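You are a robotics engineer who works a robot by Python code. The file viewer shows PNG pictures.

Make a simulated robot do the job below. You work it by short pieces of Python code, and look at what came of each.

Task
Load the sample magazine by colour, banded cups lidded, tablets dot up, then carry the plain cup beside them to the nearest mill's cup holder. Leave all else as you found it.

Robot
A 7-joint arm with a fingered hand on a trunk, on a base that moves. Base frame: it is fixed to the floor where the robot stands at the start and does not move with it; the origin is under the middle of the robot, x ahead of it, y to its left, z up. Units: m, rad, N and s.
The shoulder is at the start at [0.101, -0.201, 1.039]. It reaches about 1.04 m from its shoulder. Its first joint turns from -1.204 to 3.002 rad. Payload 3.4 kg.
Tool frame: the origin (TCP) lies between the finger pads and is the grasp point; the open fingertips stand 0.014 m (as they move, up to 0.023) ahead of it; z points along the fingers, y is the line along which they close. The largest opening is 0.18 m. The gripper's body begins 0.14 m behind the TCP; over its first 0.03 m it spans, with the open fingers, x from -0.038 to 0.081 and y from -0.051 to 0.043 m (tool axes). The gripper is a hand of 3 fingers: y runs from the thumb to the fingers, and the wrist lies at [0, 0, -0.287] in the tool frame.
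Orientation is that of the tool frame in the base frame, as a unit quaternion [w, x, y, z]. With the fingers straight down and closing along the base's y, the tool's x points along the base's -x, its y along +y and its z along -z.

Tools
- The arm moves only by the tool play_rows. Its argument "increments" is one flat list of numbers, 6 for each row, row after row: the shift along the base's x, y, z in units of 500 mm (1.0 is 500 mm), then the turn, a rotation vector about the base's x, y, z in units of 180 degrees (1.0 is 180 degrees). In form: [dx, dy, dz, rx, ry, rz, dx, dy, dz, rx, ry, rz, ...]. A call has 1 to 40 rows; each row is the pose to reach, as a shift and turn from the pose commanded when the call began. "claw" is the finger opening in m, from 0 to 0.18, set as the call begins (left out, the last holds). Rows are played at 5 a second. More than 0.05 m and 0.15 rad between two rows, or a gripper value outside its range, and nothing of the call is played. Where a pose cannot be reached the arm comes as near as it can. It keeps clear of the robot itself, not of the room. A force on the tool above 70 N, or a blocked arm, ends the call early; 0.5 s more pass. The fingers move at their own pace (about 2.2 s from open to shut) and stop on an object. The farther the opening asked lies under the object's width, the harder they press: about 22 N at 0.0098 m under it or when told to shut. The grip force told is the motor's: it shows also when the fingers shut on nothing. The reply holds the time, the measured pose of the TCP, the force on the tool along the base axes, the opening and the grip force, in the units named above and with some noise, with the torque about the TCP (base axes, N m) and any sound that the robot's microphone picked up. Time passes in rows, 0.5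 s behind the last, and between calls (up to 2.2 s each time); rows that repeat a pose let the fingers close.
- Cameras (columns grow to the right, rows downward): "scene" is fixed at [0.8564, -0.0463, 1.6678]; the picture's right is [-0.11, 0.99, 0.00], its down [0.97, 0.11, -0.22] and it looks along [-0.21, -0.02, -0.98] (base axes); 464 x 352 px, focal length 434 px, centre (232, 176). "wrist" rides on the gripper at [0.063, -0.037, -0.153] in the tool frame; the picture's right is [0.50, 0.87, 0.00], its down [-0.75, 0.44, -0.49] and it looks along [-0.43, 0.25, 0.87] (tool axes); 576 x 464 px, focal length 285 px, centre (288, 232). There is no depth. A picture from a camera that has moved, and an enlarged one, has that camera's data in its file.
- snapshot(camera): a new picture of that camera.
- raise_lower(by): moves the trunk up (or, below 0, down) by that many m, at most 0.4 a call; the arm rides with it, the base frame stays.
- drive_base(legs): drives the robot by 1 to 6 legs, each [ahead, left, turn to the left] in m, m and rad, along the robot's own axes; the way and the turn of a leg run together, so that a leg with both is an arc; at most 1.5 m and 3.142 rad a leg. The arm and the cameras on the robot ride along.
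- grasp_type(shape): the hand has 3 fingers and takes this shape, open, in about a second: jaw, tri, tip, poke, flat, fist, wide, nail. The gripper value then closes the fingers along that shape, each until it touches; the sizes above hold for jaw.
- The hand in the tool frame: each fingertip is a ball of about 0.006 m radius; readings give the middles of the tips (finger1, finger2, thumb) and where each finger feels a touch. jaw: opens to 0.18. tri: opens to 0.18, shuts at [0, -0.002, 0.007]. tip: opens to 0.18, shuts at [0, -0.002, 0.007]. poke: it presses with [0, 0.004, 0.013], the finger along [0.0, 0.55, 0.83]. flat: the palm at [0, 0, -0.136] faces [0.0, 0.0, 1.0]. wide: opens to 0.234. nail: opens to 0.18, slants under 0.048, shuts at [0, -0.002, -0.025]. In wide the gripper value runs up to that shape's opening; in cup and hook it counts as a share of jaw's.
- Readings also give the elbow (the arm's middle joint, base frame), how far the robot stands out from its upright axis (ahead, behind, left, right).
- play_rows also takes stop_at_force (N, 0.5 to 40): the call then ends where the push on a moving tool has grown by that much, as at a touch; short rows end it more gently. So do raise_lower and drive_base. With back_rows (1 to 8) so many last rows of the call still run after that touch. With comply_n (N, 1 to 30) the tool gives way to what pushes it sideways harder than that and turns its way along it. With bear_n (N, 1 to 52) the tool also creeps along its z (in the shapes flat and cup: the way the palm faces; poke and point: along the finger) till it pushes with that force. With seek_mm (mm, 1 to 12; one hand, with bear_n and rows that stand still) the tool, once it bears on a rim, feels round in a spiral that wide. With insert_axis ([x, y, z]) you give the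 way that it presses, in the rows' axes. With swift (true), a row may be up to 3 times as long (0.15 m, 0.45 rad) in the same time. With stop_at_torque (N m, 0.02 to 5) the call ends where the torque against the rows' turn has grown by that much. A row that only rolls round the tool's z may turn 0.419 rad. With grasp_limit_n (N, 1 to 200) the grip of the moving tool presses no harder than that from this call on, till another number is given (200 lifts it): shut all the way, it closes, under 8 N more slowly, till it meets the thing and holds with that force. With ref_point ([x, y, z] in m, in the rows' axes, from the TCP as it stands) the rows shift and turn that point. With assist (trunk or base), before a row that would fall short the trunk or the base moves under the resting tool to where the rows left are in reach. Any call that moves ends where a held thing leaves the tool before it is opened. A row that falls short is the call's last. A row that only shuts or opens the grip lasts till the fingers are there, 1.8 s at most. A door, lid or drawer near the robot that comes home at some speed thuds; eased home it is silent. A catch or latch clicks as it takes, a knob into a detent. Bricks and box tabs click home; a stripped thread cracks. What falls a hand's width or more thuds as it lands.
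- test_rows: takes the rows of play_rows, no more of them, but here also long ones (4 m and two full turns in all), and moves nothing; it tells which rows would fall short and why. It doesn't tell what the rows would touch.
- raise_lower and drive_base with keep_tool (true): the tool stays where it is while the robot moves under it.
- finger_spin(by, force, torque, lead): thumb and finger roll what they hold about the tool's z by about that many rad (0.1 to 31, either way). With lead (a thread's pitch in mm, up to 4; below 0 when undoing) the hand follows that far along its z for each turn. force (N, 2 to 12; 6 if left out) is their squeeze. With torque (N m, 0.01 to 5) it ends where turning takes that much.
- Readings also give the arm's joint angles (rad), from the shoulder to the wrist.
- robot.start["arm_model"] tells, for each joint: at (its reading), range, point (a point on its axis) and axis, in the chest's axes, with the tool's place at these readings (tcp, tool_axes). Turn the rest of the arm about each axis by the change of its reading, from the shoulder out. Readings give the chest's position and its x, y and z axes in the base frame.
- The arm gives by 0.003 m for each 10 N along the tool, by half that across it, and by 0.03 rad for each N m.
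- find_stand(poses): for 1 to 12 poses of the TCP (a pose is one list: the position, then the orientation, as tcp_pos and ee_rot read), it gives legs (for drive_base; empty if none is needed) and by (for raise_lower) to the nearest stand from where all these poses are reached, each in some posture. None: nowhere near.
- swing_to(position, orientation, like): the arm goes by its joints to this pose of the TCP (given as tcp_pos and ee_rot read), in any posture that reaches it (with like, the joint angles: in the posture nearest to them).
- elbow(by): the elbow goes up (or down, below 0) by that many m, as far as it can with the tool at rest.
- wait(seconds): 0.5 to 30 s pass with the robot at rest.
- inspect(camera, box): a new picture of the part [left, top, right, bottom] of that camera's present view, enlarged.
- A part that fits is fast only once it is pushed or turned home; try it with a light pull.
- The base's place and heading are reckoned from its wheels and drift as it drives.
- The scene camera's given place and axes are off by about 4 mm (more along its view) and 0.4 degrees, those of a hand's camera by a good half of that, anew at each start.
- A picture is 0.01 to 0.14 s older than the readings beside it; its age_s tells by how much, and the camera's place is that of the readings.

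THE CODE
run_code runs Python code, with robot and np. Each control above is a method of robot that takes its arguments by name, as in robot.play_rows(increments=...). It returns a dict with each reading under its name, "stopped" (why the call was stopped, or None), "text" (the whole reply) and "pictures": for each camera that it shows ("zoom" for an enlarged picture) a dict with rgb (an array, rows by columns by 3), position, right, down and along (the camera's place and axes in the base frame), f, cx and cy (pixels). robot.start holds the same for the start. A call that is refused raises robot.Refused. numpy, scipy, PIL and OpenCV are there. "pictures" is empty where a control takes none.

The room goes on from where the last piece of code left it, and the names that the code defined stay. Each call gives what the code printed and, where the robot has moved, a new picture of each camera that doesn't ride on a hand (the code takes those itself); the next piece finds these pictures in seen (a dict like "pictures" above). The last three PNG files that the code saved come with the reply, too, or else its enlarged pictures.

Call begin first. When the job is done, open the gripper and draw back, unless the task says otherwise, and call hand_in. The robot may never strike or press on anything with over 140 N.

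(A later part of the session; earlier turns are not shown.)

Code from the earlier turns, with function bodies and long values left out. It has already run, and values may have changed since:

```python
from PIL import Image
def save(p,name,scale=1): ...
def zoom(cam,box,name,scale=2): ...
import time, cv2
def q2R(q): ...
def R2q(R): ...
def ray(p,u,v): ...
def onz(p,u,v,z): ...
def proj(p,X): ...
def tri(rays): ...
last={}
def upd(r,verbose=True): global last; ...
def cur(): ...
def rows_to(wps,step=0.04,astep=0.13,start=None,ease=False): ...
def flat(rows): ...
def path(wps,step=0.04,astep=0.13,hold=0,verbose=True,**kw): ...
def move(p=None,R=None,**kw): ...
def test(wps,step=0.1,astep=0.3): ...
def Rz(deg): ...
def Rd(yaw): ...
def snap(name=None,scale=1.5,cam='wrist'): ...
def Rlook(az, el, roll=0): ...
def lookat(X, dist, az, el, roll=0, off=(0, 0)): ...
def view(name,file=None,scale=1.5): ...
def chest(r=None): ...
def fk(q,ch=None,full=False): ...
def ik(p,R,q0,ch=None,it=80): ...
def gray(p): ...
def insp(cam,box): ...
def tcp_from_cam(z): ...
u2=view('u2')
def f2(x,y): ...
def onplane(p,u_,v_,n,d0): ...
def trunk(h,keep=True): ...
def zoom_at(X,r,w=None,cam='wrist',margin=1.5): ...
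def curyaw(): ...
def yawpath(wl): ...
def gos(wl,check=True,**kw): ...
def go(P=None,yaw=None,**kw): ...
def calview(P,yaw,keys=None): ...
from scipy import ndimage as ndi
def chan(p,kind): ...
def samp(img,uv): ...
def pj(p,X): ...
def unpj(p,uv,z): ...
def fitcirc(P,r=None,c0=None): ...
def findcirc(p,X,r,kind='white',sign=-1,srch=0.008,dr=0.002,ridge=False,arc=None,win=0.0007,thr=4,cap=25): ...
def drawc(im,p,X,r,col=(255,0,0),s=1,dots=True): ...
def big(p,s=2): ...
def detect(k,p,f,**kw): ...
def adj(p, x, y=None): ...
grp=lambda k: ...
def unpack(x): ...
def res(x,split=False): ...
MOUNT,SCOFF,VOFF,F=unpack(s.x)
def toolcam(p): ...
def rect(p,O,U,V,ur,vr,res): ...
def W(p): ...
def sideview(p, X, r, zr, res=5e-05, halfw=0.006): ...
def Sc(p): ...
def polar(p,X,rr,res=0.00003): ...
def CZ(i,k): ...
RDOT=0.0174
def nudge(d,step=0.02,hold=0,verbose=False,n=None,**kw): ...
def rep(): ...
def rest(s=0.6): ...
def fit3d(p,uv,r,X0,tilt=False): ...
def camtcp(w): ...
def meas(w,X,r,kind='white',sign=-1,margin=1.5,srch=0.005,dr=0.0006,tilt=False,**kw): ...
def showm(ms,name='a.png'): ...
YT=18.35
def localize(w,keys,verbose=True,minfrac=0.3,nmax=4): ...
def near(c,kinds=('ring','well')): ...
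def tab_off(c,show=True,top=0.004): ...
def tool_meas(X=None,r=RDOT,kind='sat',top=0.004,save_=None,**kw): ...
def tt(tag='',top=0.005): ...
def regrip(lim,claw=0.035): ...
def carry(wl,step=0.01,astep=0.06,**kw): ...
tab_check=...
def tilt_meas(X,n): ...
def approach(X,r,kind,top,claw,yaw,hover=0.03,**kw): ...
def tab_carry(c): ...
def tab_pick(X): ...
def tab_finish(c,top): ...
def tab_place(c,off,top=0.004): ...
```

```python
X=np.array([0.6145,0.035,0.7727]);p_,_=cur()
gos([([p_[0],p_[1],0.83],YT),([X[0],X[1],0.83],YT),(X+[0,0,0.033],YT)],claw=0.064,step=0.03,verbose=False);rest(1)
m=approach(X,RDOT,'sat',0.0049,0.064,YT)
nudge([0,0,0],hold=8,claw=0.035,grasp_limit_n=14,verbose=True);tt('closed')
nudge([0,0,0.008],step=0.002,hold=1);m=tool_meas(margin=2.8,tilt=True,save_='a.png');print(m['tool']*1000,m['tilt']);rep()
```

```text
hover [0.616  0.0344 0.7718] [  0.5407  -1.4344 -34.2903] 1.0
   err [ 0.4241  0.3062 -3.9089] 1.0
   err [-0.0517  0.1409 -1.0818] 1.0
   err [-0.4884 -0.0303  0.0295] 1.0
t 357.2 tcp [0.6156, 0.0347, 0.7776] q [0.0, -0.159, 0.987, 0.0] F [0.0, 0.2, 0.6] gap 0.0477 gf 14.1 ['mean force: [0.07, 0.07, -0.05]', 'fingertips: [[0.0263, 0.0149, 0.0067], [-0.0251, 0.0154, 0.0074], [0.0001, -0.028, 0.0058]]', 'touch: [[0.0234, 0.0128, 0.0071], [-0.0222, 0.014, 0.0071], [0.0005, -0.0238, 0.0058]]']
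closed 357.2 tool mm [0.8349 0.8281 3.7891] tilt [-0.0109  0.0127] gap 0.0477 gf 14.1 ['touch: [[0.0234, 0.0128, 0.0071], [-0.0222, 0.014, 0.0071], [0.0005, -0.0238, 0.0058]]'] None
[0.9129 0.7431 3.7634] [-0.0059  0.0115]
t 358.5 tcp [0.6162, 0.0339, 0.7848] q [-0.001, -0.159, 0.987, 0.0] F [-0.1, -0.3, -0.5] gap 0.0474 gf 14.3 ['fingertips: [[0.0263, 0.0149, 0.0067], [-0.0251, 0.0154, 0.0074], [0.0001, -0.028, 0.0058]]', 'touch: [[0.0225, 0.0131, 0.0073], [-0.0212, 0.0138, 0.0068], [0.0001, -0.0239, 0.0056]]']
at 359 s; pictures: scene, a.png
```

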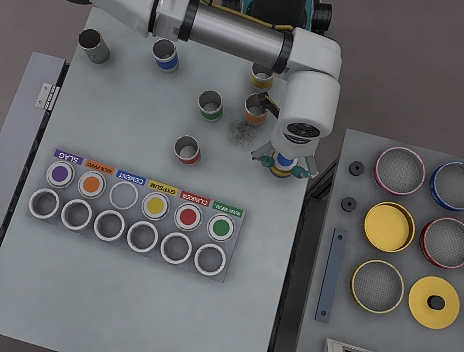

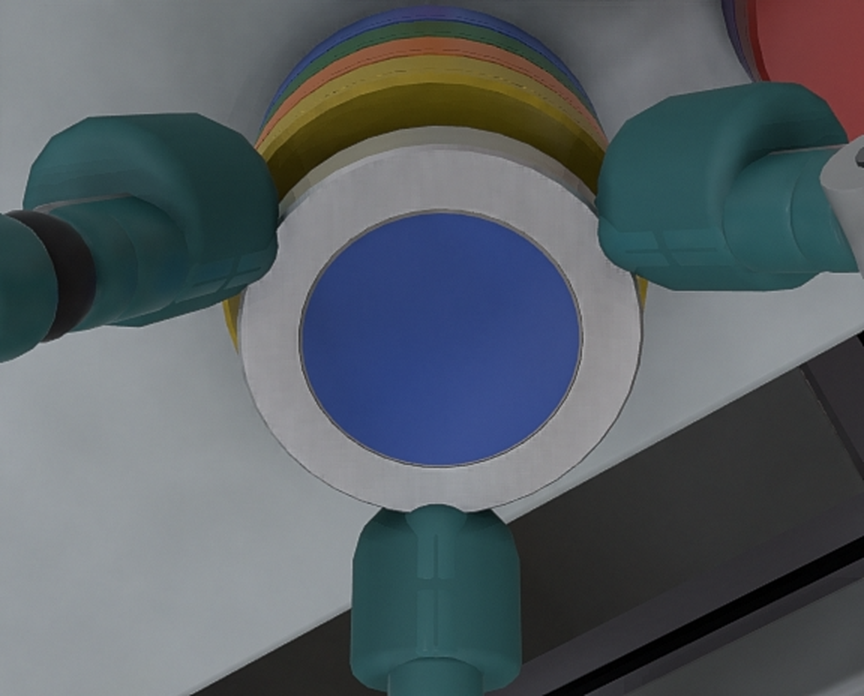

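```python
tab_carry('blue')
p_,_=cur()
gos([([p_[0],p_[1],0.85],YT),([0.58,-0.2,0.86],YT)],claw=0.12,step=0.03,verbose=False);rest(1);w_=W(snap('a.png'))
```

```text
down 362.1 tool mm [0.7896 0.6827 3.7707] tilt [-0.0148  0.0074] gap 0.0476 gf 14.6 ['touch: [[0.0229, 0.0133, 0.0073], [-0.0224, 0.0138, 0.0069], [0.0006, -0.0245, 0.0055]]'] None
there 368.5 tool mm [0.7042 0.2294 3.9159] tilt [-0.0048 -0.0091] gap 0.0468 gf 14.0 ['touch: [[0.0235, 0.0125, 0.007], [-0.0218, 0.0139, 0.0068], [0.0001, -0.0249, 0.0086]]'] None
loc [ 0.6489 -0.5053  0.5632  1.0631  0.0842  0.261 ] [('ring_blue', np.float64(0.37), 0.11), ('well_blue', np.float64(0.76), 0.22), ('ring_orange', np.float64(1.0), 0.07), ('ring_yellow', np.float64(0.78), 0.07)]
tablet [ 0.7228 -0.2982  0.7579] in tool [-0.0008 -0.0001 -0.0036] off mm [  1.0174  -0.698  -23.5303] frac 1.0
loc [ 1.2599  0.4331  1.0602 -0.0231  1.3211  1.5972] [('ring_blue', np.float64(0.47), 0.13), ('well_blue', np.float64(0.88), 0.06), ('ring_orange', np.float64(1.0), 0.08), ('ring_yellow', np.float64(0.87), 0.07)]
tablet [ 0.7242 -0.2994  0.7489] in tool [-0.0008 -0.0001 -0.0036] off mm [ -0.3325   0.4976 -14.6142] frac 1.0
t 372.5 tcp [0.7249, -0.3001, 0.7476] q [0.003, -0.159, 0.987, 0.002] F [0.6, -0.9, 0.0] gap 0.0467 gf 14.1 ['fingertips: [[0.0258, 0.0145, 0.0056], [-0.0251, 0.0154, 0.0074], [-0.0008, -0.0277, 0.0061]]', 'touch: [[0.0226, 0.0124, 0.0076], [-0.0219, 0.0131, 0.0077], [0.0, -0.0242, 0.0068]]', "stopped in row 8: the force on the tool changed by as much as was asked; the commanded pose now lies on the row's line, as far along as the tool got"]
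loc [ 0.0521  0.2459  0.1535 -0.2547 -0.1885  0.8704] [('ring_blue', np.float64(0.57), 0.1), ('well_blue', np.float64(0.89), 0.06), ('ring_orange', np.float64(1.0), 0.07), ('ring_yellow', np.float64(0.87), 0.06)]
tablet [ 0.7244 -0.299   0.7448] in tool [-0.0006 -0.0001 -0.0037] off mm [ -0.5459   0.061  -10.4403] frac 1.0
blue tablet rel. seat mm [ 0.9305 -0.0756  5.5534] tilt [0.0006 0.0016]
at 379 s; pictures: scene, b.png, a.png
```

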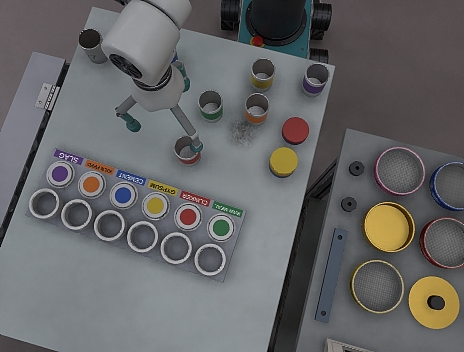

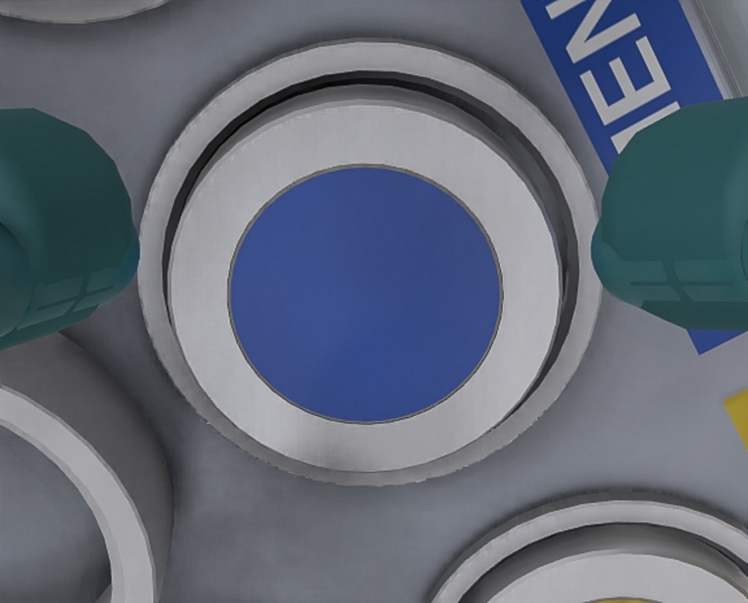

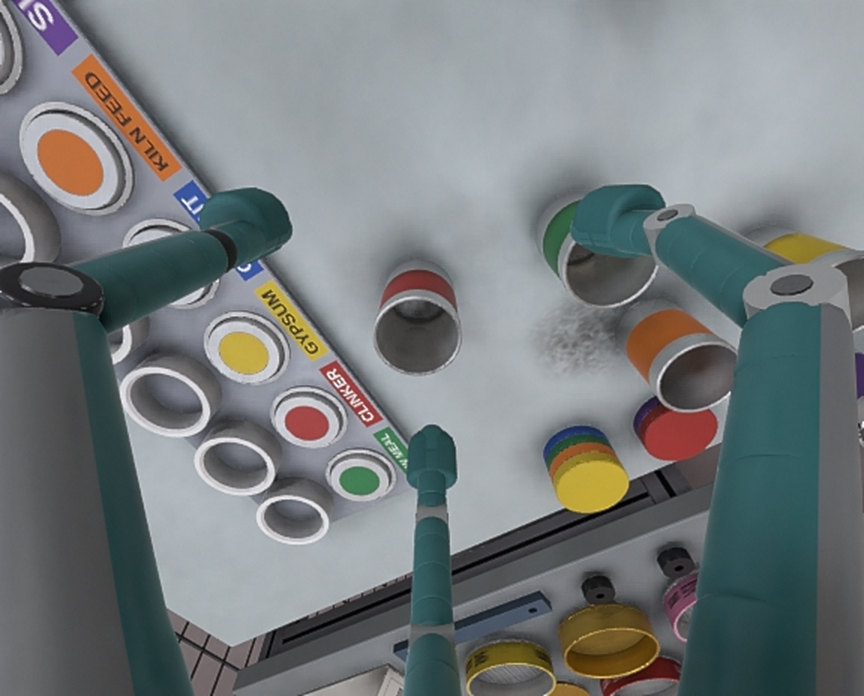

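```python
y,obs=localize(w_,['ring_orange','ring_yellow','well_yellow','well_red','ring_red','well_green'],nmax=6)
z=adj(W(zoom_at(F['cup_red'][:3]-[0,0,0.025],0.036,w_,margin=1.3)),np.zeros(6),y)
X=F['cup_red'][:3];im=big(z)
for zz,r_,c_ in [(0.7923,0.0247,(255,0,0)),(0.7205,0.025,(0,255,255)),(0.775,0.025,(0,255,0)),(0.745,0.025,(0,255,0))]: drawc(im,z,[X[0],X[1],zz],r_,c_,2)
Image.fromarray(im).save('a.png')
save(insp('wrist',[405,190,525,287]),'b.png',1.5)
Image.fromarray(u2['rgb'][::-1,::-1][0:60,170:400]).resize((1380,360),Image.LANCZOS).save('c.png')
```

```text
loc [ 1.3814 -1.3388 -0.7317  1.5821  1.3549  2.0758] [('ring_orange', np.float64(1.0), 0.08), ('ring_yellow', np.float64(1.0), 0.07), ('well_yellow', np.float64(0.96), 0.08), ('well_red', np.float64(0.99), 0.08), ('ring_red', np.float64(1.0), 0.12), ('well_green', np.float64(0.98), 0.09)]
at 379 s; pictures: a.png, b.png, c.png
```

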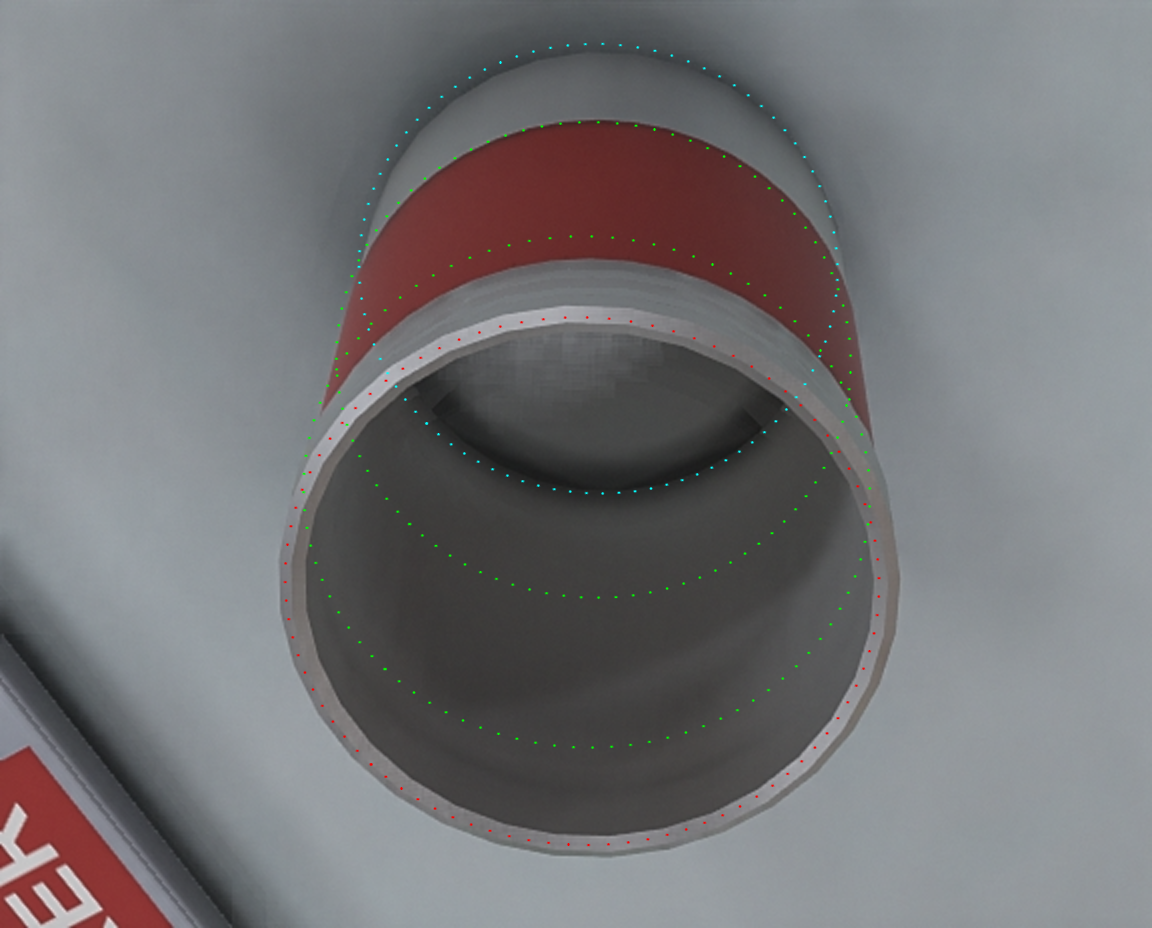

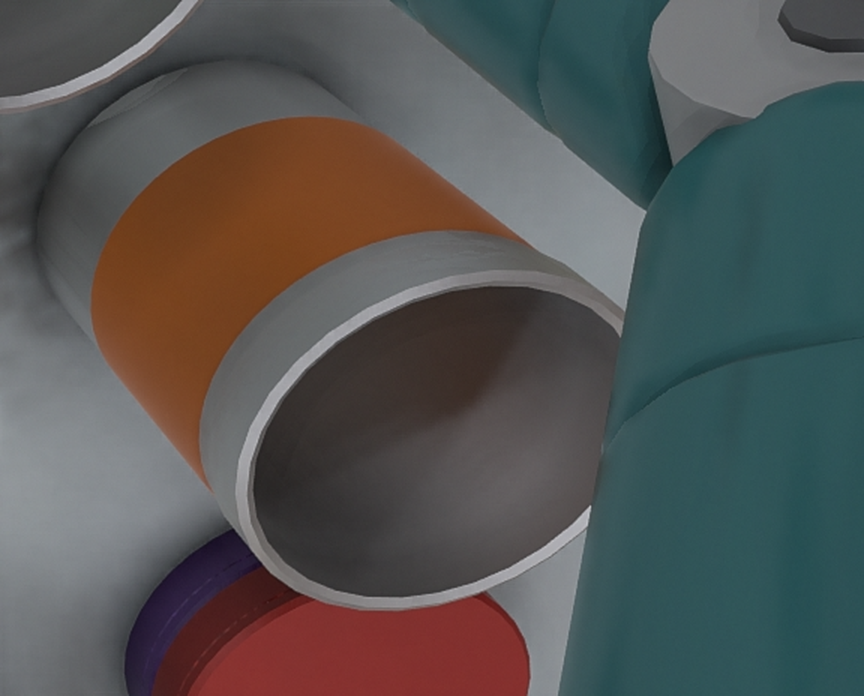

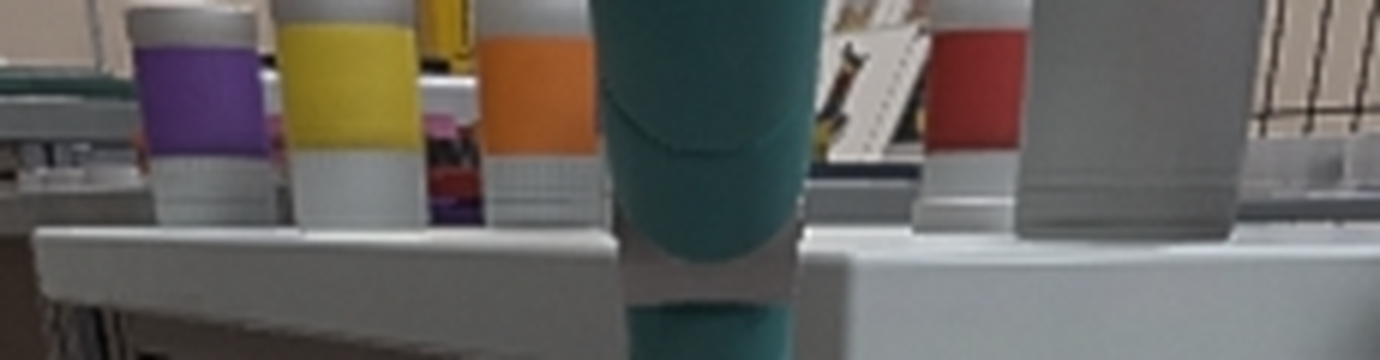

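```python
X=F['cup_red'][:3]
d1=findcirc(z,X-[0,0,0.001],0.0234,'lum',+1,srch=0.003,dr=0.001);print(d1['c'],d1['r'],d1['frac'],d1['rms'])
Image.fromarray(sideview(z,d1['c'],0.025,(0.715,0.8),res=0.00012)).save('a.png')
X=F['cup_red'][:3]
gos([(X+[0,0,0.06],YT),(X+[0,0,0.033],YT)],claw=0.066,step=0.02,verbose=False);rest(1)
w_=W(snap());z=W(zoom_at(X-[0,0,0.02],0.036,w_,margin=1.2));T,Rm=camtcp(w_)
d1=findcirc(z,X-[0,0,0.001],0.0234,'lum',+1,srch=0.004,dr=0.001);print(d1['c'],d1['r'],d1['frac'],d1['rms'],T)
im=big(z);drawc(im,z,d1['c'],d1['r'],s=2);Image.fromarray(im).save('b.png')
```

```text
[ 0.6177 -0.1712  0.7913] 0.023709313447870795 0.8833333333333333 0.03744827510238963
[ 0.616  -0.1711  0.7913] 0.024237938482660842 0.6833333333333333 0.12264149102912333 [ 0.6159 -0.1718  0.8267]
at 382 s; pictures: scene, a.png, b.png
```

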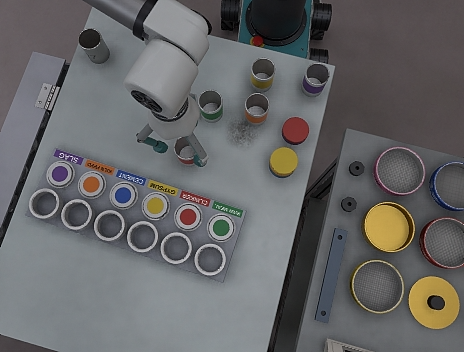

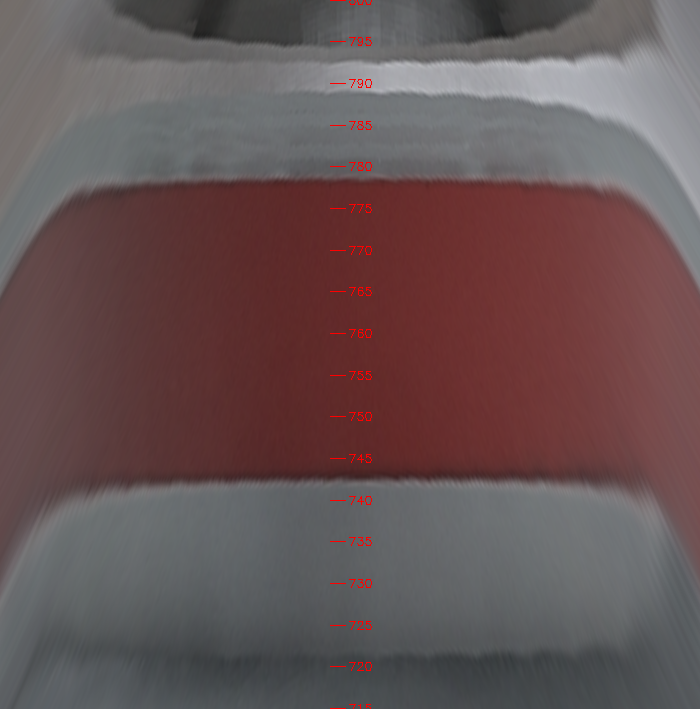

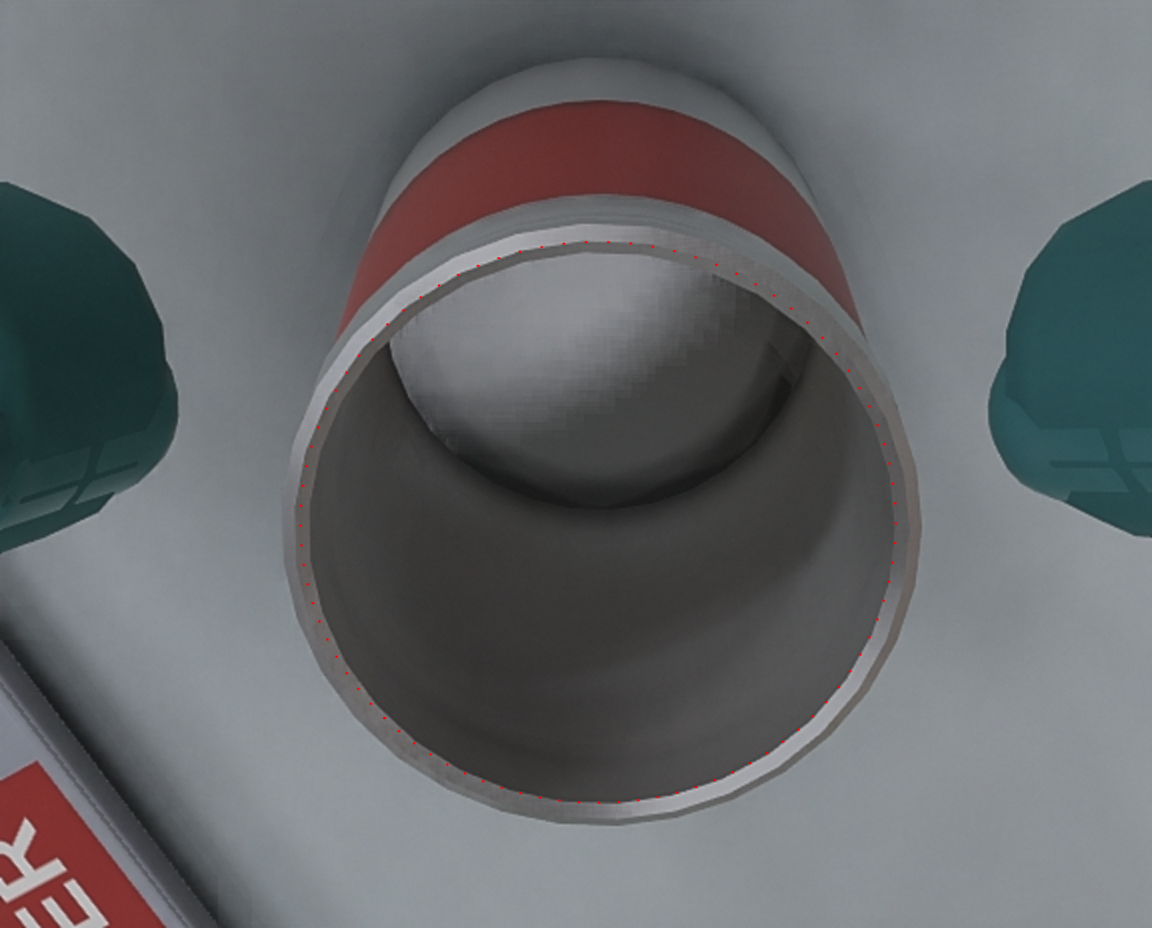

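```python
from scipy.optimize import minimize
def prep(p,sig):
    im=p['rgb'].astype(np.float32)
    gx=np.stack([ndi.gaussian_filter(im[...,c],sig,order=(0,1)) for c in range(3)],-1)*sig
    gy=np.stack([ndi.gaussian_filter(im[...,c],sig,order=(1,0)) for c in range(3)],-1)*sig
    return gx,gy
def mpts(p,pose,model,N=96):
    n=np.array([pose[3],pose[4],1.]);n/=np.linalg.norm(n);e1=np.cross([0,1,0],n);e1/=np.linalg.norm(e1);e2=np.cross(n,e1)
    dv=p['position']-pose[:3];a0=np.arctan2(dv@e2,dv@e1)
    U=[];Tn=[]
    for dz,r,half in model:
        a=a0+np.radians(np.linspace(-half,half,N,endpoint=False))
        c=pose[:3]+n*dz
        P=c+r*(np.outer(np.cos(a),e1)+np.outer(np.sin(a),e2));P2=c+r*(np.outer(np.cos(a+0.01),e1)+np.outer(np.sin(a+0.01),e2))
        u=pj(p,P);t=pj(p,P2)-u;U.append(u);Tn.append(t/np.linalg.norm(t,axis=1)[:,None])
    return np.vstack(U),np.vstack(Tn)
def mscore(p,g,pose,model,sat=6):
    u,t=mpts(p,pose,model);mx=(u[:,0]-0.5).astype(np.float32)[None];my=(u[:,1]-0.5).astype(np.float32)[None]
    co=[u[:,1]-0.5,u[:,0]-0.5]
    v=0
    for c in range(3):
        v=v+(ndi.map_coordinates(g[0][...,c],co,order=1)*t[:,1]-ndi.map_coordinates(g[1][...,c],co,order=1)*t[:,0])**2
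    return np.log1p(np.sqrt(v/3)/sat*2).mean()
def mfit(p,X0,model,tilt=False,srch=0.004,zs=0.002,t0=(0,0)):
    g=prep(p,2.0);best=(-1,)
    los=(X0[:3]-p['position']);los=los/abs(los[2])
    for dz in np.arange(-zs,zs+1e-9,0.002):
        for dx in np.arange(-srch,srch+1e-9,0.0005):
            for dy in np.arange(-srch,srch+1e-9,0.0005):
                ps=np.r_[X0[:3]+[dx,dy,0]+los*dz,t0];s=mscore(p,g,ps,model)
                if s>best[0]: best=(s,ps)
    ps=best[1];k=5 if tilt else 3
    B=np.eye(5)*np.array([0.0003,0.0003,0.001,0.006,0.006])[:,None];B[2,:3]=los*0.001
    for sig in (1.6,0.9):
        g=prep(p,sig)
        r=minimize(lambda x:-mscore(p,g,ps+x@B[:k],model),np.zeros(k),method='Nelder-Mead',options=dict(initial_simplex=np.vstack([np.zeros(k),np.eye(k)]),xatol=0.02,fatol=1e-5))
        ps=ps+r.x@B[:k]
    return ps,-r.fun
def drawm(p,pose,model,s=2):
    im=big(p,s);u,_=mpts(p,pose,model,60)
    for a,b in u*s: cv2.circle(im,(int((a-0.5)*16),int((b-0.5)*16)),14,(0,255,255),-1,cv2.LINE_AA,4)
    return im
CUP=[(0,0.0247,180),(-0.0006,0.0237,180),(-0.0006,0.0257,180),(-0.0135,0.0253,60),(-0.049,0.0253,60)]
pics=[(z,'cup_red')]+[(CZ(i,k),k) for i,k in [(0,'cup_red'),(3,'cup_red'),(4,'cup_red'),(3,'cup_green'),(4,'cup_green'),(7,'cup_orange'),(4,'cup_orange')]]
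t0=time.time();poses=[mfit(p,F[k][:3],CUP[:3],srch=0.002,zs=0)[0] for p,k in pics];print(time.time()-t0)
for (p,k),ps in zip(pics,poses): print(k,(ps[:3]-F[k][:3])*1000)
gs=[prep(p,1.0) for p,k in pics]
for j in range(5):
    dz,r,h=CUP[j];best=(-1,)
    for ddz in (np.arange(-0.001,0.00101,0.0002) if j in(1,2) else [0] if j==0 else np.arange(-0.004,0.004,0.0004)):
        for dr in np.arange(-0.0005,0.00051,0.0001):
            s=np.mean([mscore(p,g,ps,[(dz+ddz,r+dr,h)]) for (p,k),g,ps in zip(pics,gs,poses)])
            if s>best[0]: best=(s,dz+ddz,r+dr)
    print(j,best);CUP[j]=(best[1],best[2],h)
ps,s=mfit(z,F['cup_red'][:3],CUP,tilt=True);print(ps,s,ps[:3]-T)
Image.fromarray(drawm(z,ps,CUP)).save('a.png')
```

```text
4.536535978317261
cup_red [-2.0285  1.0071  1.296 ]
cup_red [-0.3338  0.5578  0.5526]
cup_red [-0.3475  0.3969  0.7459]
cup_red [-0.3257  0.584   0.6677]
cup_green [-0.2543  0.284   0.9078]
cup_green [-0.2852  0.489   0.9663]
cup_orange [-0.3517  0.4371  0.5209]
cup_orange [-0.3003  0.2951  0.8967]
0 (np.float64(1.6743786933325517), 0, np.float64(0.0247))
1 (np.float64(2.0474493676462093), np.float64(-0.0006), np.float64(0.0236))
2 (np.float64(1.4040288119721827), np.float64(-0.0006), np.float64(0.0258))
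3 (np.float64(1.6680827367616828), np.float64(-0.012299999999999998), np.float64(0.0253))
4 (np.float64(1.7615803360034359), np.float64(-0.0482), np.float64(0.0252))
[ 0.6157 -0.1711  0.7936  0.0002 -0.0003] 1.584056494212149 [-0.0002  0.0008 -0.0331]
at 382 s; pictures: a.png
```

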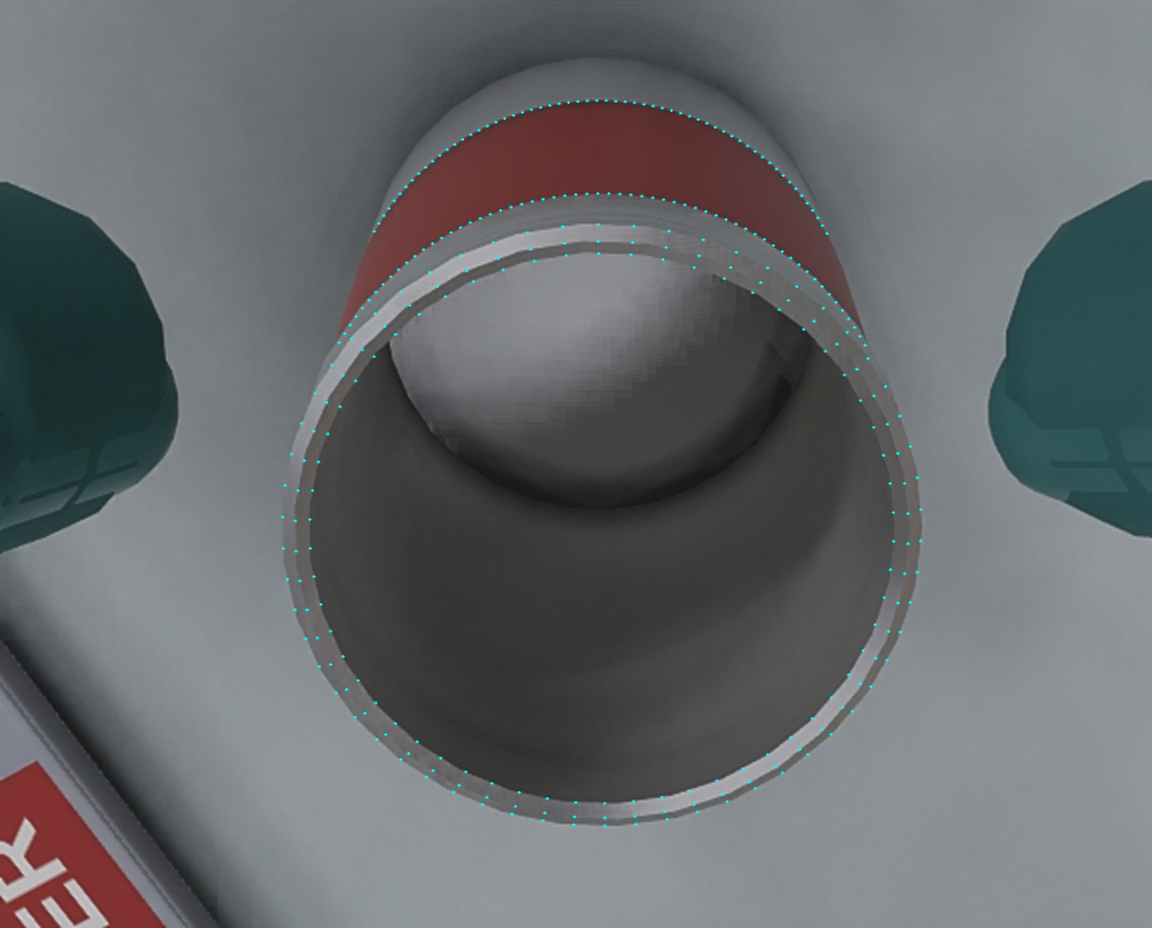

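```python
HC=0.0725
def obj_meas(X=None,model=CUP,top=-0.009,tilt=False,name=None,y=None,w_=None,srch=0.004,zs=0.002,rz=0.036,dzc=0.02):
    w_=w_ or W(snap());T,Rm=camtcp(w_)
    X=T+Rm@[0,0,top] if X is None else np.array(X[:3])
    z=W(zoom_at(X-[0,0,dzc],rz,w_,margin=1.25))
    if y is not None:
        z=adj(z,np.zeros(6),y);X=X+y[:3];T,Rm=camtcp(z)
    ps,s=mfit(z,X,model,False,srch,zs)
    if tilt: ps,s=mfit(z,ps[:3],model,True,0.0005,0)
    if name: Image.fromarray(drawm(z,ps,model,1.3)).save(name)
    return dict(X=ps[:3],tilt=ps[3:],s=s,T=T,off=ps[:3]-T,tool=Rm.T@(ps[:3]-T),z=z,w=w_)
def cup_grab(X,model=CUP,top=-0.009,name='a.png'):
    m=obj_meas(X,model);print('hover',m['X'],m['off']*1000,m['s'])
    assert m['s']>1.1 and np.linalg.norm(m['off'][:2])<0.005
    nudge(np.r_[m['off'][:2],m['off'][2]*0.3],hold=1)
    nudge([0,0,m['off'][2]*0.7+top],step=0.007,hold=2);rest(0.5)
    for i in range(2):
        m=obj_meas(m['X'],model);e=m['off']+[0,0,top];print('   err',e*1000,m['s'])
        if np.linalg.norm(e[:2])<0.001 and abs(e[2])<0.002: break
        nudge(e*0.8,step=0.002,hold=2);rest(0.5)
    nudge([0,0,0],hold=8,claw=0.035,grasp_limit_n=14,verbose=True)
    nudge([0,0,0.008],step=0.003,hold=1);m=obj_meas(None,model,top,True,name,srch=0.002);print('held',m['tool']*1000,m['tilt'],m['s']);rep()
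    return m
m=cup_grab(F['cup_red'][:3])
```

```text
hover [ 0.6157 -0.171   0.7936] [ -0.2059   0.7877 -33.1783] 1.5956271251402834
   err [ 0.1821 -0.2071 -0.7369] 1.5519064091208814
t 386.8 tcp [0.6162, -0.173, 0.7837] q [0.001, -0.158, 0.987, -0.001] F [0.4, 0.5, 0.1] gap 0.0466 gf 14.3 ['mean force: [-0.05, 0.03, 0.02]', 'fingertips: [[0.0252, 0.0154, 0.0072], [-0.0249, 0.0147, 0.007], [-0.0003, -0.028, 0.0058]]', 'touch: [[0.022, 0.0129, 0.0077], [-0.0218, 0.0127, 0.0064], [-0.0006, -0.0245, 0.0067]]']
held [ 0.0052  0.5181 -9.0426] [-0.004   0.0108] 1.632581506275988
t 388.1 tcp [0.6166, -0.1729, 0.7914] q [0.001, -0.158, 0.987, -0.001] F [-0.3, -0.3, -1.8] gap 0.0466 gf 13.9 ['fingertips: [[0.0252, 0.0154, 0.0072], [-0.0249, 0.0147, 0.007], [-0.0003, -0.028, 0.0058]]', 'touch: [[0.0217, 0.0131, 0.008], [-0.0225, 0.0128, 0.0078], [0.0002, -0.0238, 0.0062]]']
at 388 s; pictures: scene, a.png
```

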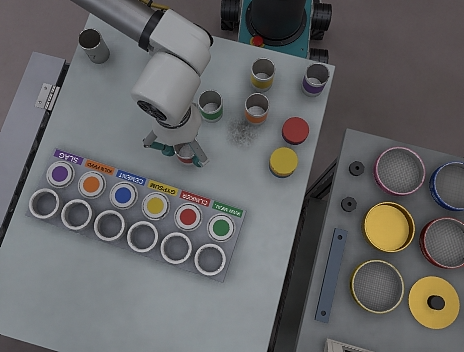

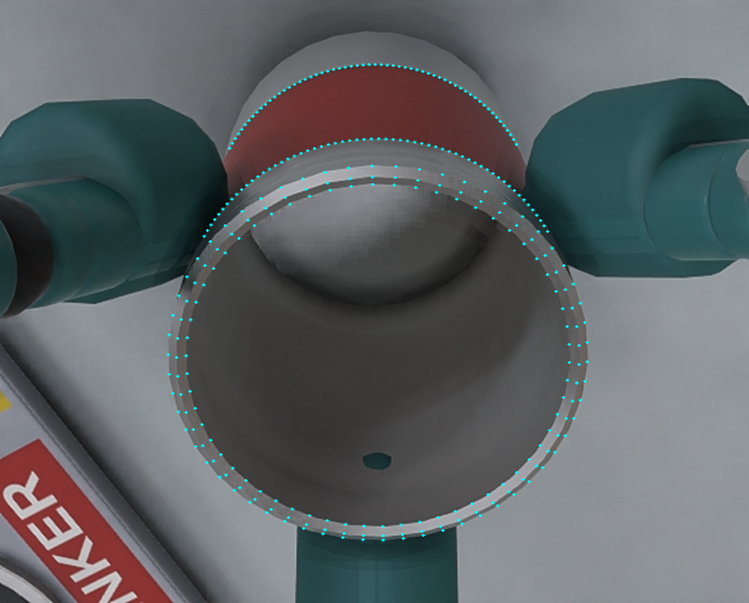

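```python
UM=np.array([0.0683,-0.0141,0]);UM/=np.linalg.norm(UM)
def cup_off(c,top=-0.009,name=None):
    w_=W(snap());y,obs=localize(w_,near(c,('well','ring')),verbose=False,minfrac=0.45,nmax=4)
    m=obj_meas(None,CUP,top,True,None,y=y,w_=w_,srch=0.002)
    n=np.r_[m['tilt'],1];B=m['X']-n*HC;off=F['well_'+c][:3]-B
    print('cup top',m['X'],'tilt',m['tilt'],'s %.2f'%m['s'],'foot off mm',off*1000,[o[0] for o in obs])
    if name:
        im=drawm(m['z'],np.r_[m['X'],m['tilt']],CUP,1.3);drawc(im,m['z'],F['well_'+c],0.0318,s=1.3);Image.fromarray(im).save(name)
    return off,m
print(last['trunk travel left (down, up)'])
nudge([0,0,0.01],step=0.005)
trunk(0.21);rep()
X=F['well_red'][:3].copy();X[2]=0.829
p_,_=cur()
carry([([p_[0],p_[1],0.829],YT),(X-UM*0.07,YT),(X,YT)],step=0.012);rest(0.6);rep();print(last['joint angles'])
off,m=cup_off('red',name='a.png')
```

```text
[-0.286, 0.257]
t 390.9 tcp [0.6179, -0.1729, 0.8014] q [0.001, -0.158, 0.987, -0.001] F [0.2, 0.7, -1.8] gap 0.0464 gf 13.7 ['fingertips: [[0.0252, 0.0154, 0.0072], [-0.0249, 0.0147, 0.007], [0.0002, -0.0276, 0.0071]]', 'touch: [[0.0224, 0.0128, 0.0073], [-0.0219, 0.0126, 0.0075], [0.0002, -0.0243, 0.0067]]']
t 396.3 tcp [0.8215, -0.1683, 0.8278] q [0.001, -0.163, 0.987, 0.001] F [0.0, 0.2, -2.0] gap 0.0464 gf 13.9 ['mean force: [0.17, 0.33, -1.61]', 'fingertips: [[0.0252, 0.0154, 0.0072], [-0.0249, 0.0147, 0.007], [0.0002, -0.0276, 0.0071]]', 'touch: [[0.0206, 0.0123, 0.0071], [-0.0223, 0.0125, 0.0074], [0.0005, -0.024, 0.007]]']
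[1.84, 0.426, -1.679, 1.164, 1.669, -1.532, -1.162]
cup top [ 0.8209 -0.1664  0.8373] tilt [-0.005   0.0019] s 1.73 foot off mm [  0.7171  -2.0414 -11.989 ] ['ring_red', 'ring_green', 'well_green', 'well_yellow']
at 396 s; pictures: scene, a.png
```

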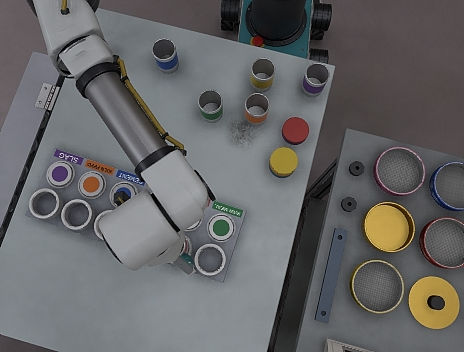

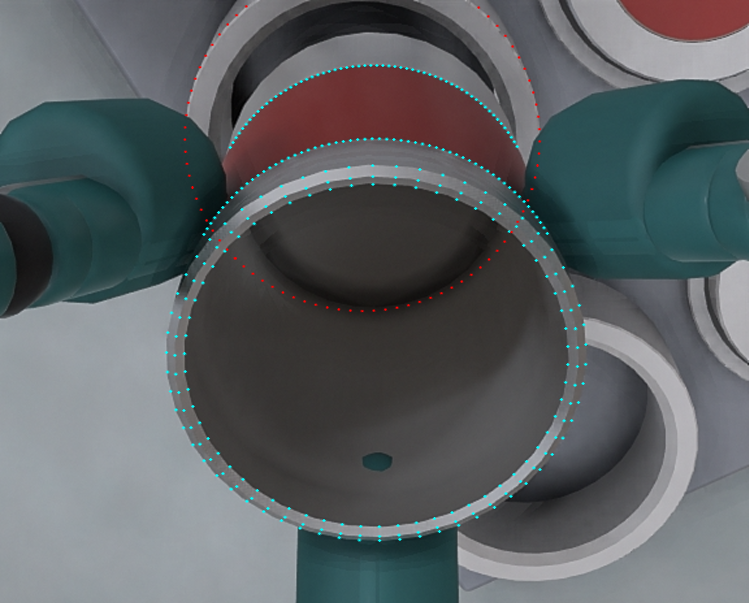

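```python
def cup_insert(c,off):
    nudge(off+[0,0,0.003],step=0.003,hold=2);rest(0.5)
    for i in range(3):
        off,m=cup_off(c)
        if np.linalg.norm(off[:2])<0.0007: break
        nudge(np.r_[off[:2]*0.8,0],hold=2);rest(0.5)
    nudge([0,0,off[2]-0.028],step=0.0015,stop_at_force=5,verbose=True);rest(0.5);rep()
    off,m=cup_off(c,name='a.png')
    return off,m
off,m=cup_insert('red',off)
```

```text
cup top [ 0.8212 -0.1683  0.8285] tilt [-0.0047  0.002 ] s 1.71 foot off mm [ 0.402  -0.1638 -3.2319] ['ring_red', 'ring_green', 'well_green', 'well_yellow']
t 402.8 tcp [0.8224, -0.1703, 0.7941] q [0.001, -0.163, 0.987, 0.0] F [0.1, 0.0, 0.2] gap 0.046 gf 13.9 ['fingertips: [[0.025, 0.0139, 0.0073], [-0.0244, 0.0136, 0.007], [0.0001, -0.0293, 0.0064]]', 'touch: [[0.0212, 0.0131, 0.0067], [-0.0213, 0.0122, 0.0071], [0.0, -0.0259, 0.0074]]', "stopped in row 21: the force on the tool changed by as much as was asked; the commanded pose now lies on the row's line, as far along as the tool got"]
t 403.3 tcp [0.8224, -0.1703, 0.7942] q [0.001, -0.163, 0.987, 0.0] F [-1.1, 0.2, -0.3] gap 0.046 gf 13.6 ['mean force: [-0.23, 0.29, 0.1]', 'fingertips: [[0.025, 0.0139, 0.0073], [-0.0244, 0.0136, 0.007], [0.0001, -0.0293, 0.0064]]', 'touch: [[0.0214, 0.0129, 0.0072], [-0.0217, 0.0124, 0.007], [0.0003, -0.0254, 0.0073]]']
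cup top [ 0.8224 -0.1687  0.8037] tilt [ 0.0026 -0.0018] s 1.58 foot off mm [-0.2429 -0.0319 21.5695] ['ring_red', 'ring_green', 'well_green', 'well_yellow']
at 403 s; pictures: scene, a.png
```

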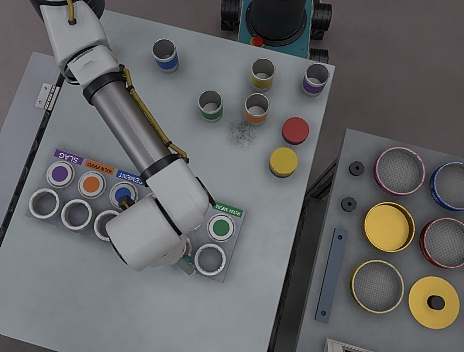

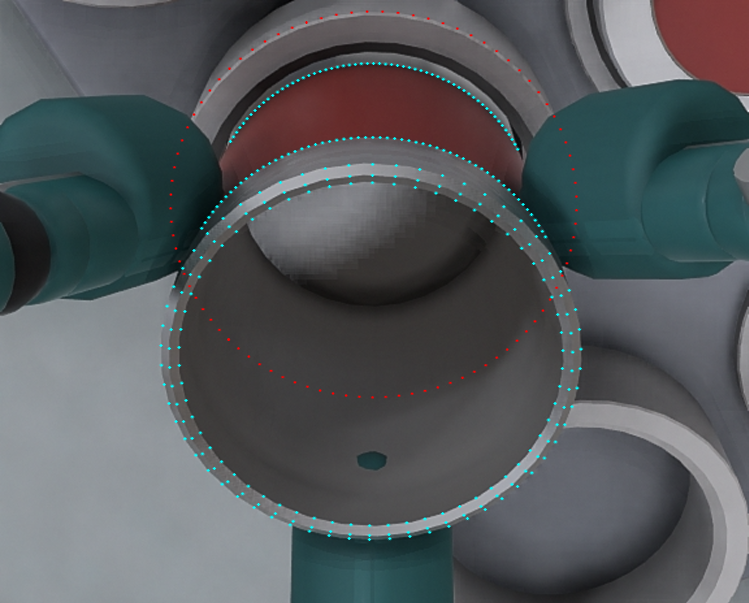

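```python
def release(claw=0.057,up=0.04):
    nudge([0,0,0],hold=4,claw=claw);nudge([0,0,up],step=0.01,hold=1)
release()
m=obj_meas(F['well_red'][:3]+[0,0,0.051],CUP,tilt=True);print(m['X'],m['tilt'],m['s'])
p_,_=cur()
LB=np.array([0.5455,0.0555,0.742]);LA=np.array([0.6145,0.035,0.7637])
gos([([p_[0],p_[1],0.85],YT),([0.62,-0.05,0.85],YT),([LB[0],LB[1],0.83],YT)],claw=0.07,step=0.03,verbose=False);rest(1)
w_=W(snap('b.png'));
z=W(zoom_at(LB,0.035,w_,margin=1.4))
LID=[(0,0.0277,180),(-0.001,0.0288,180),(-0.0108,0.0288,70)]
ps,s=mfit(z,LB,LID,srch=0.007,zs=0);print(ps,s)
Image.fromarray(drawm(z,ps,LID,2)).save('a.png');zl=z
```

```text
[ 0.8232 -0.168   0.804 ] [0.0015 0.0014] 1.5837687749701337
[0.5351 0.0556 0.7458 0.     0.    ] 1.2751022369973164
at 411 s; pictures: scene, b.png, a.png
```

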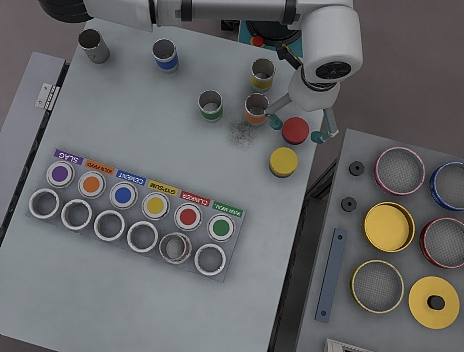

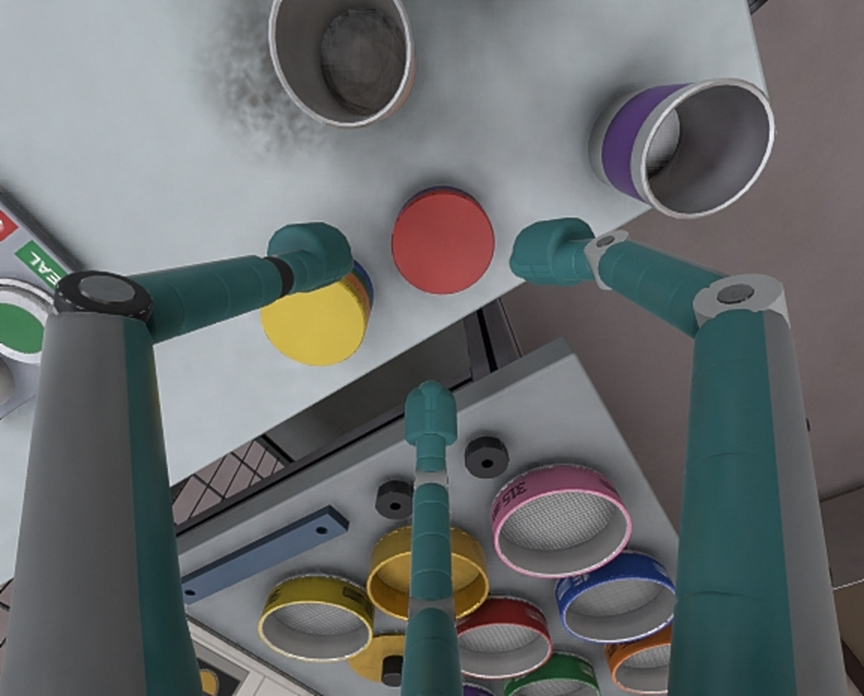

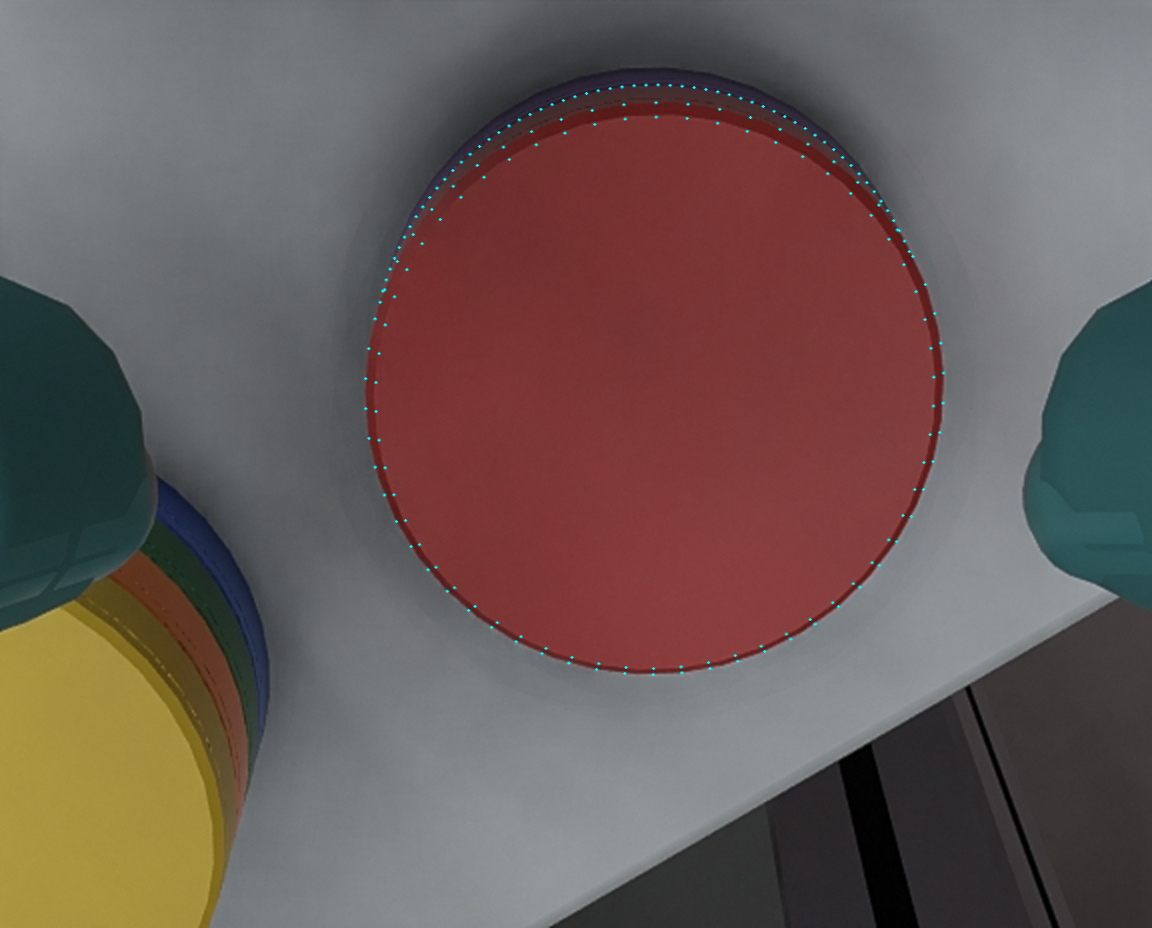

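```python
pics=[zl]+[CZ(i,'lid_red') for i in (3,4,7)]
for R0 in (0.0288,0.0292,0.0296):
    L=[(0,R0-0.0011,180),(-0.001,R0,180),(-0.0108,R0,70)]
    print(R0,[np.round(mfit(p,np.array([0.5355,0.0565,0.743]),L,srch=0.002,zs=0.002)[0][:3],4) for p in pics])
```

```text
0.0288 [array([0.5351, 0.0556, 0.7458]), array([0.5388, 0.0521, 0.7477]), array([0.5381, 0.0547, 0.7476]), array([0.5364, 0.0526, 0.7473])]
0.0292 [array([0.5357, 0.0564, 0.7425]), array([0.5367, 0.0547, 0.7432]), array([0.5364, 0.055 , 0.7432]), array([0.5364, 0.055 , 0.7427])]
0.0296 [array([0.5362, 0.0572, 0.7392]), array([0.5345, 0.0574, 0.7386]), array([0.5348, 0.0553, 0.7387]), array([0.5363, 0.0574, 0.7381])]
at 411 s; pictures: none, as the robot has not moved
```

```python
RL=0.02925
LID=[(0,RL-0.0011,180),(-0.001,RL,180),(-0.0109,RL,70)]
LB=np.array([0.5364,0.055,0.7425])
def lid_meas(X=None,top=0.003,**kw): return obj_meas(X,LID,top,rz=0.036,dzc=0.005,**kw)
def lid_grab(X,yaw,top=0.0032,table=False):
    gos([(X+[0,0,0.033],yaw)],claw=0.070,step=0.02,verbose=False);rest(0.8)
    m=lid_meas(X);print('hover',m['X'],m['off']*1000,m['s'])
    assert m['s']>0.8 and np.linalg.norm(m['off'][:2])<0.005
    nudge(m['off']+[0,0,top+0.005],step=0.006,hold=2);rest(0.5)
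    for i in range(4):
        m=lid_meas(m['X'],srch=0.003);e=m['off']+[0,0,top];print('   err',e*1000,m['s'])
        if np.linalg.norm(e[:2])<0.0009 and abs(e[2])<0.0007: break
        if table:
            nudge(np.r_[e[:2]*0.8,0],hold=1);nudge([0,0,e[2]-0.002],step=0.001,stop_at_force=2.5,verbose=True);break
        nudge(e*[0.8,0.8,0.9],step=0.002,hold=2);rest(0.5)
    nudge([0,0,0],hold=8,claw=0.04,grasp_limit_n=13,verbose=True)
    nudge([0,0,0.008],step=0.002,hold=1);m=lid_meas(None,top,tilt=True,name='a.png',srch=0.002);print('held',m['tool']*1000,m['tilt'],m['s']);rep()
    return m
gos([([LB[0],LB[1],0.83],12)],verbose=False)
m=lid_grab(LB,12)
```

```text
hover [0.5357 0.0567 0.7418] [ -0.6937  -0.893  -35.8638] 1.2110678948807165
   err [ 1.2214  0.2401 -3.6961] 1.18434256440713
   err [-0.4058 -0.093  -0.5297] 1.2369192519456196
t 419.4 tcp [0.5385, 0.0546, 0.7452] q [0.0, -0.104, 0.995, 0.002] F [-0.6, 0.2, -0.2] gap 0.0538 gf 12.9 ['mean force: [-0.15, 0.01, 0.12]', 'fingertips: [[0.0277, 0.0173, 0.0078], [-0.0293, 0.0171, 0.0071], [-0.0006, -0.0316, 0.0065]]', 'touch: [[0.0257, 0.0149, 0.0074], [-0.0262, 0.0146, 0.0072], [-0.0015, -0.0279, 0.0071]]']
held [-0.0025  0.4057  3.4937] [-0.0023  0.0094] 1.2981419764806974
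t 420.6 tcp [0.5364, 0.0548, 0.754] q [0.0, -0.105, 0.994, 0.002] F [-0.1, -0.1, -0.6] gap 0.0538 gf 13.1 ['fingertips: [[0.0277, 0.0173, 0.0078], [-0.0293, 0.0171, 0.0071], [-0.0006, -0.0316, 0.0065]]', 'touch: [[0.0253, 0.0155, 0.0077], [-0.0261, 0.0137, 0.0072], [-0.0015, -0.0282, 0.0073]]']
at 421 s; pictures: scene, a.png
```

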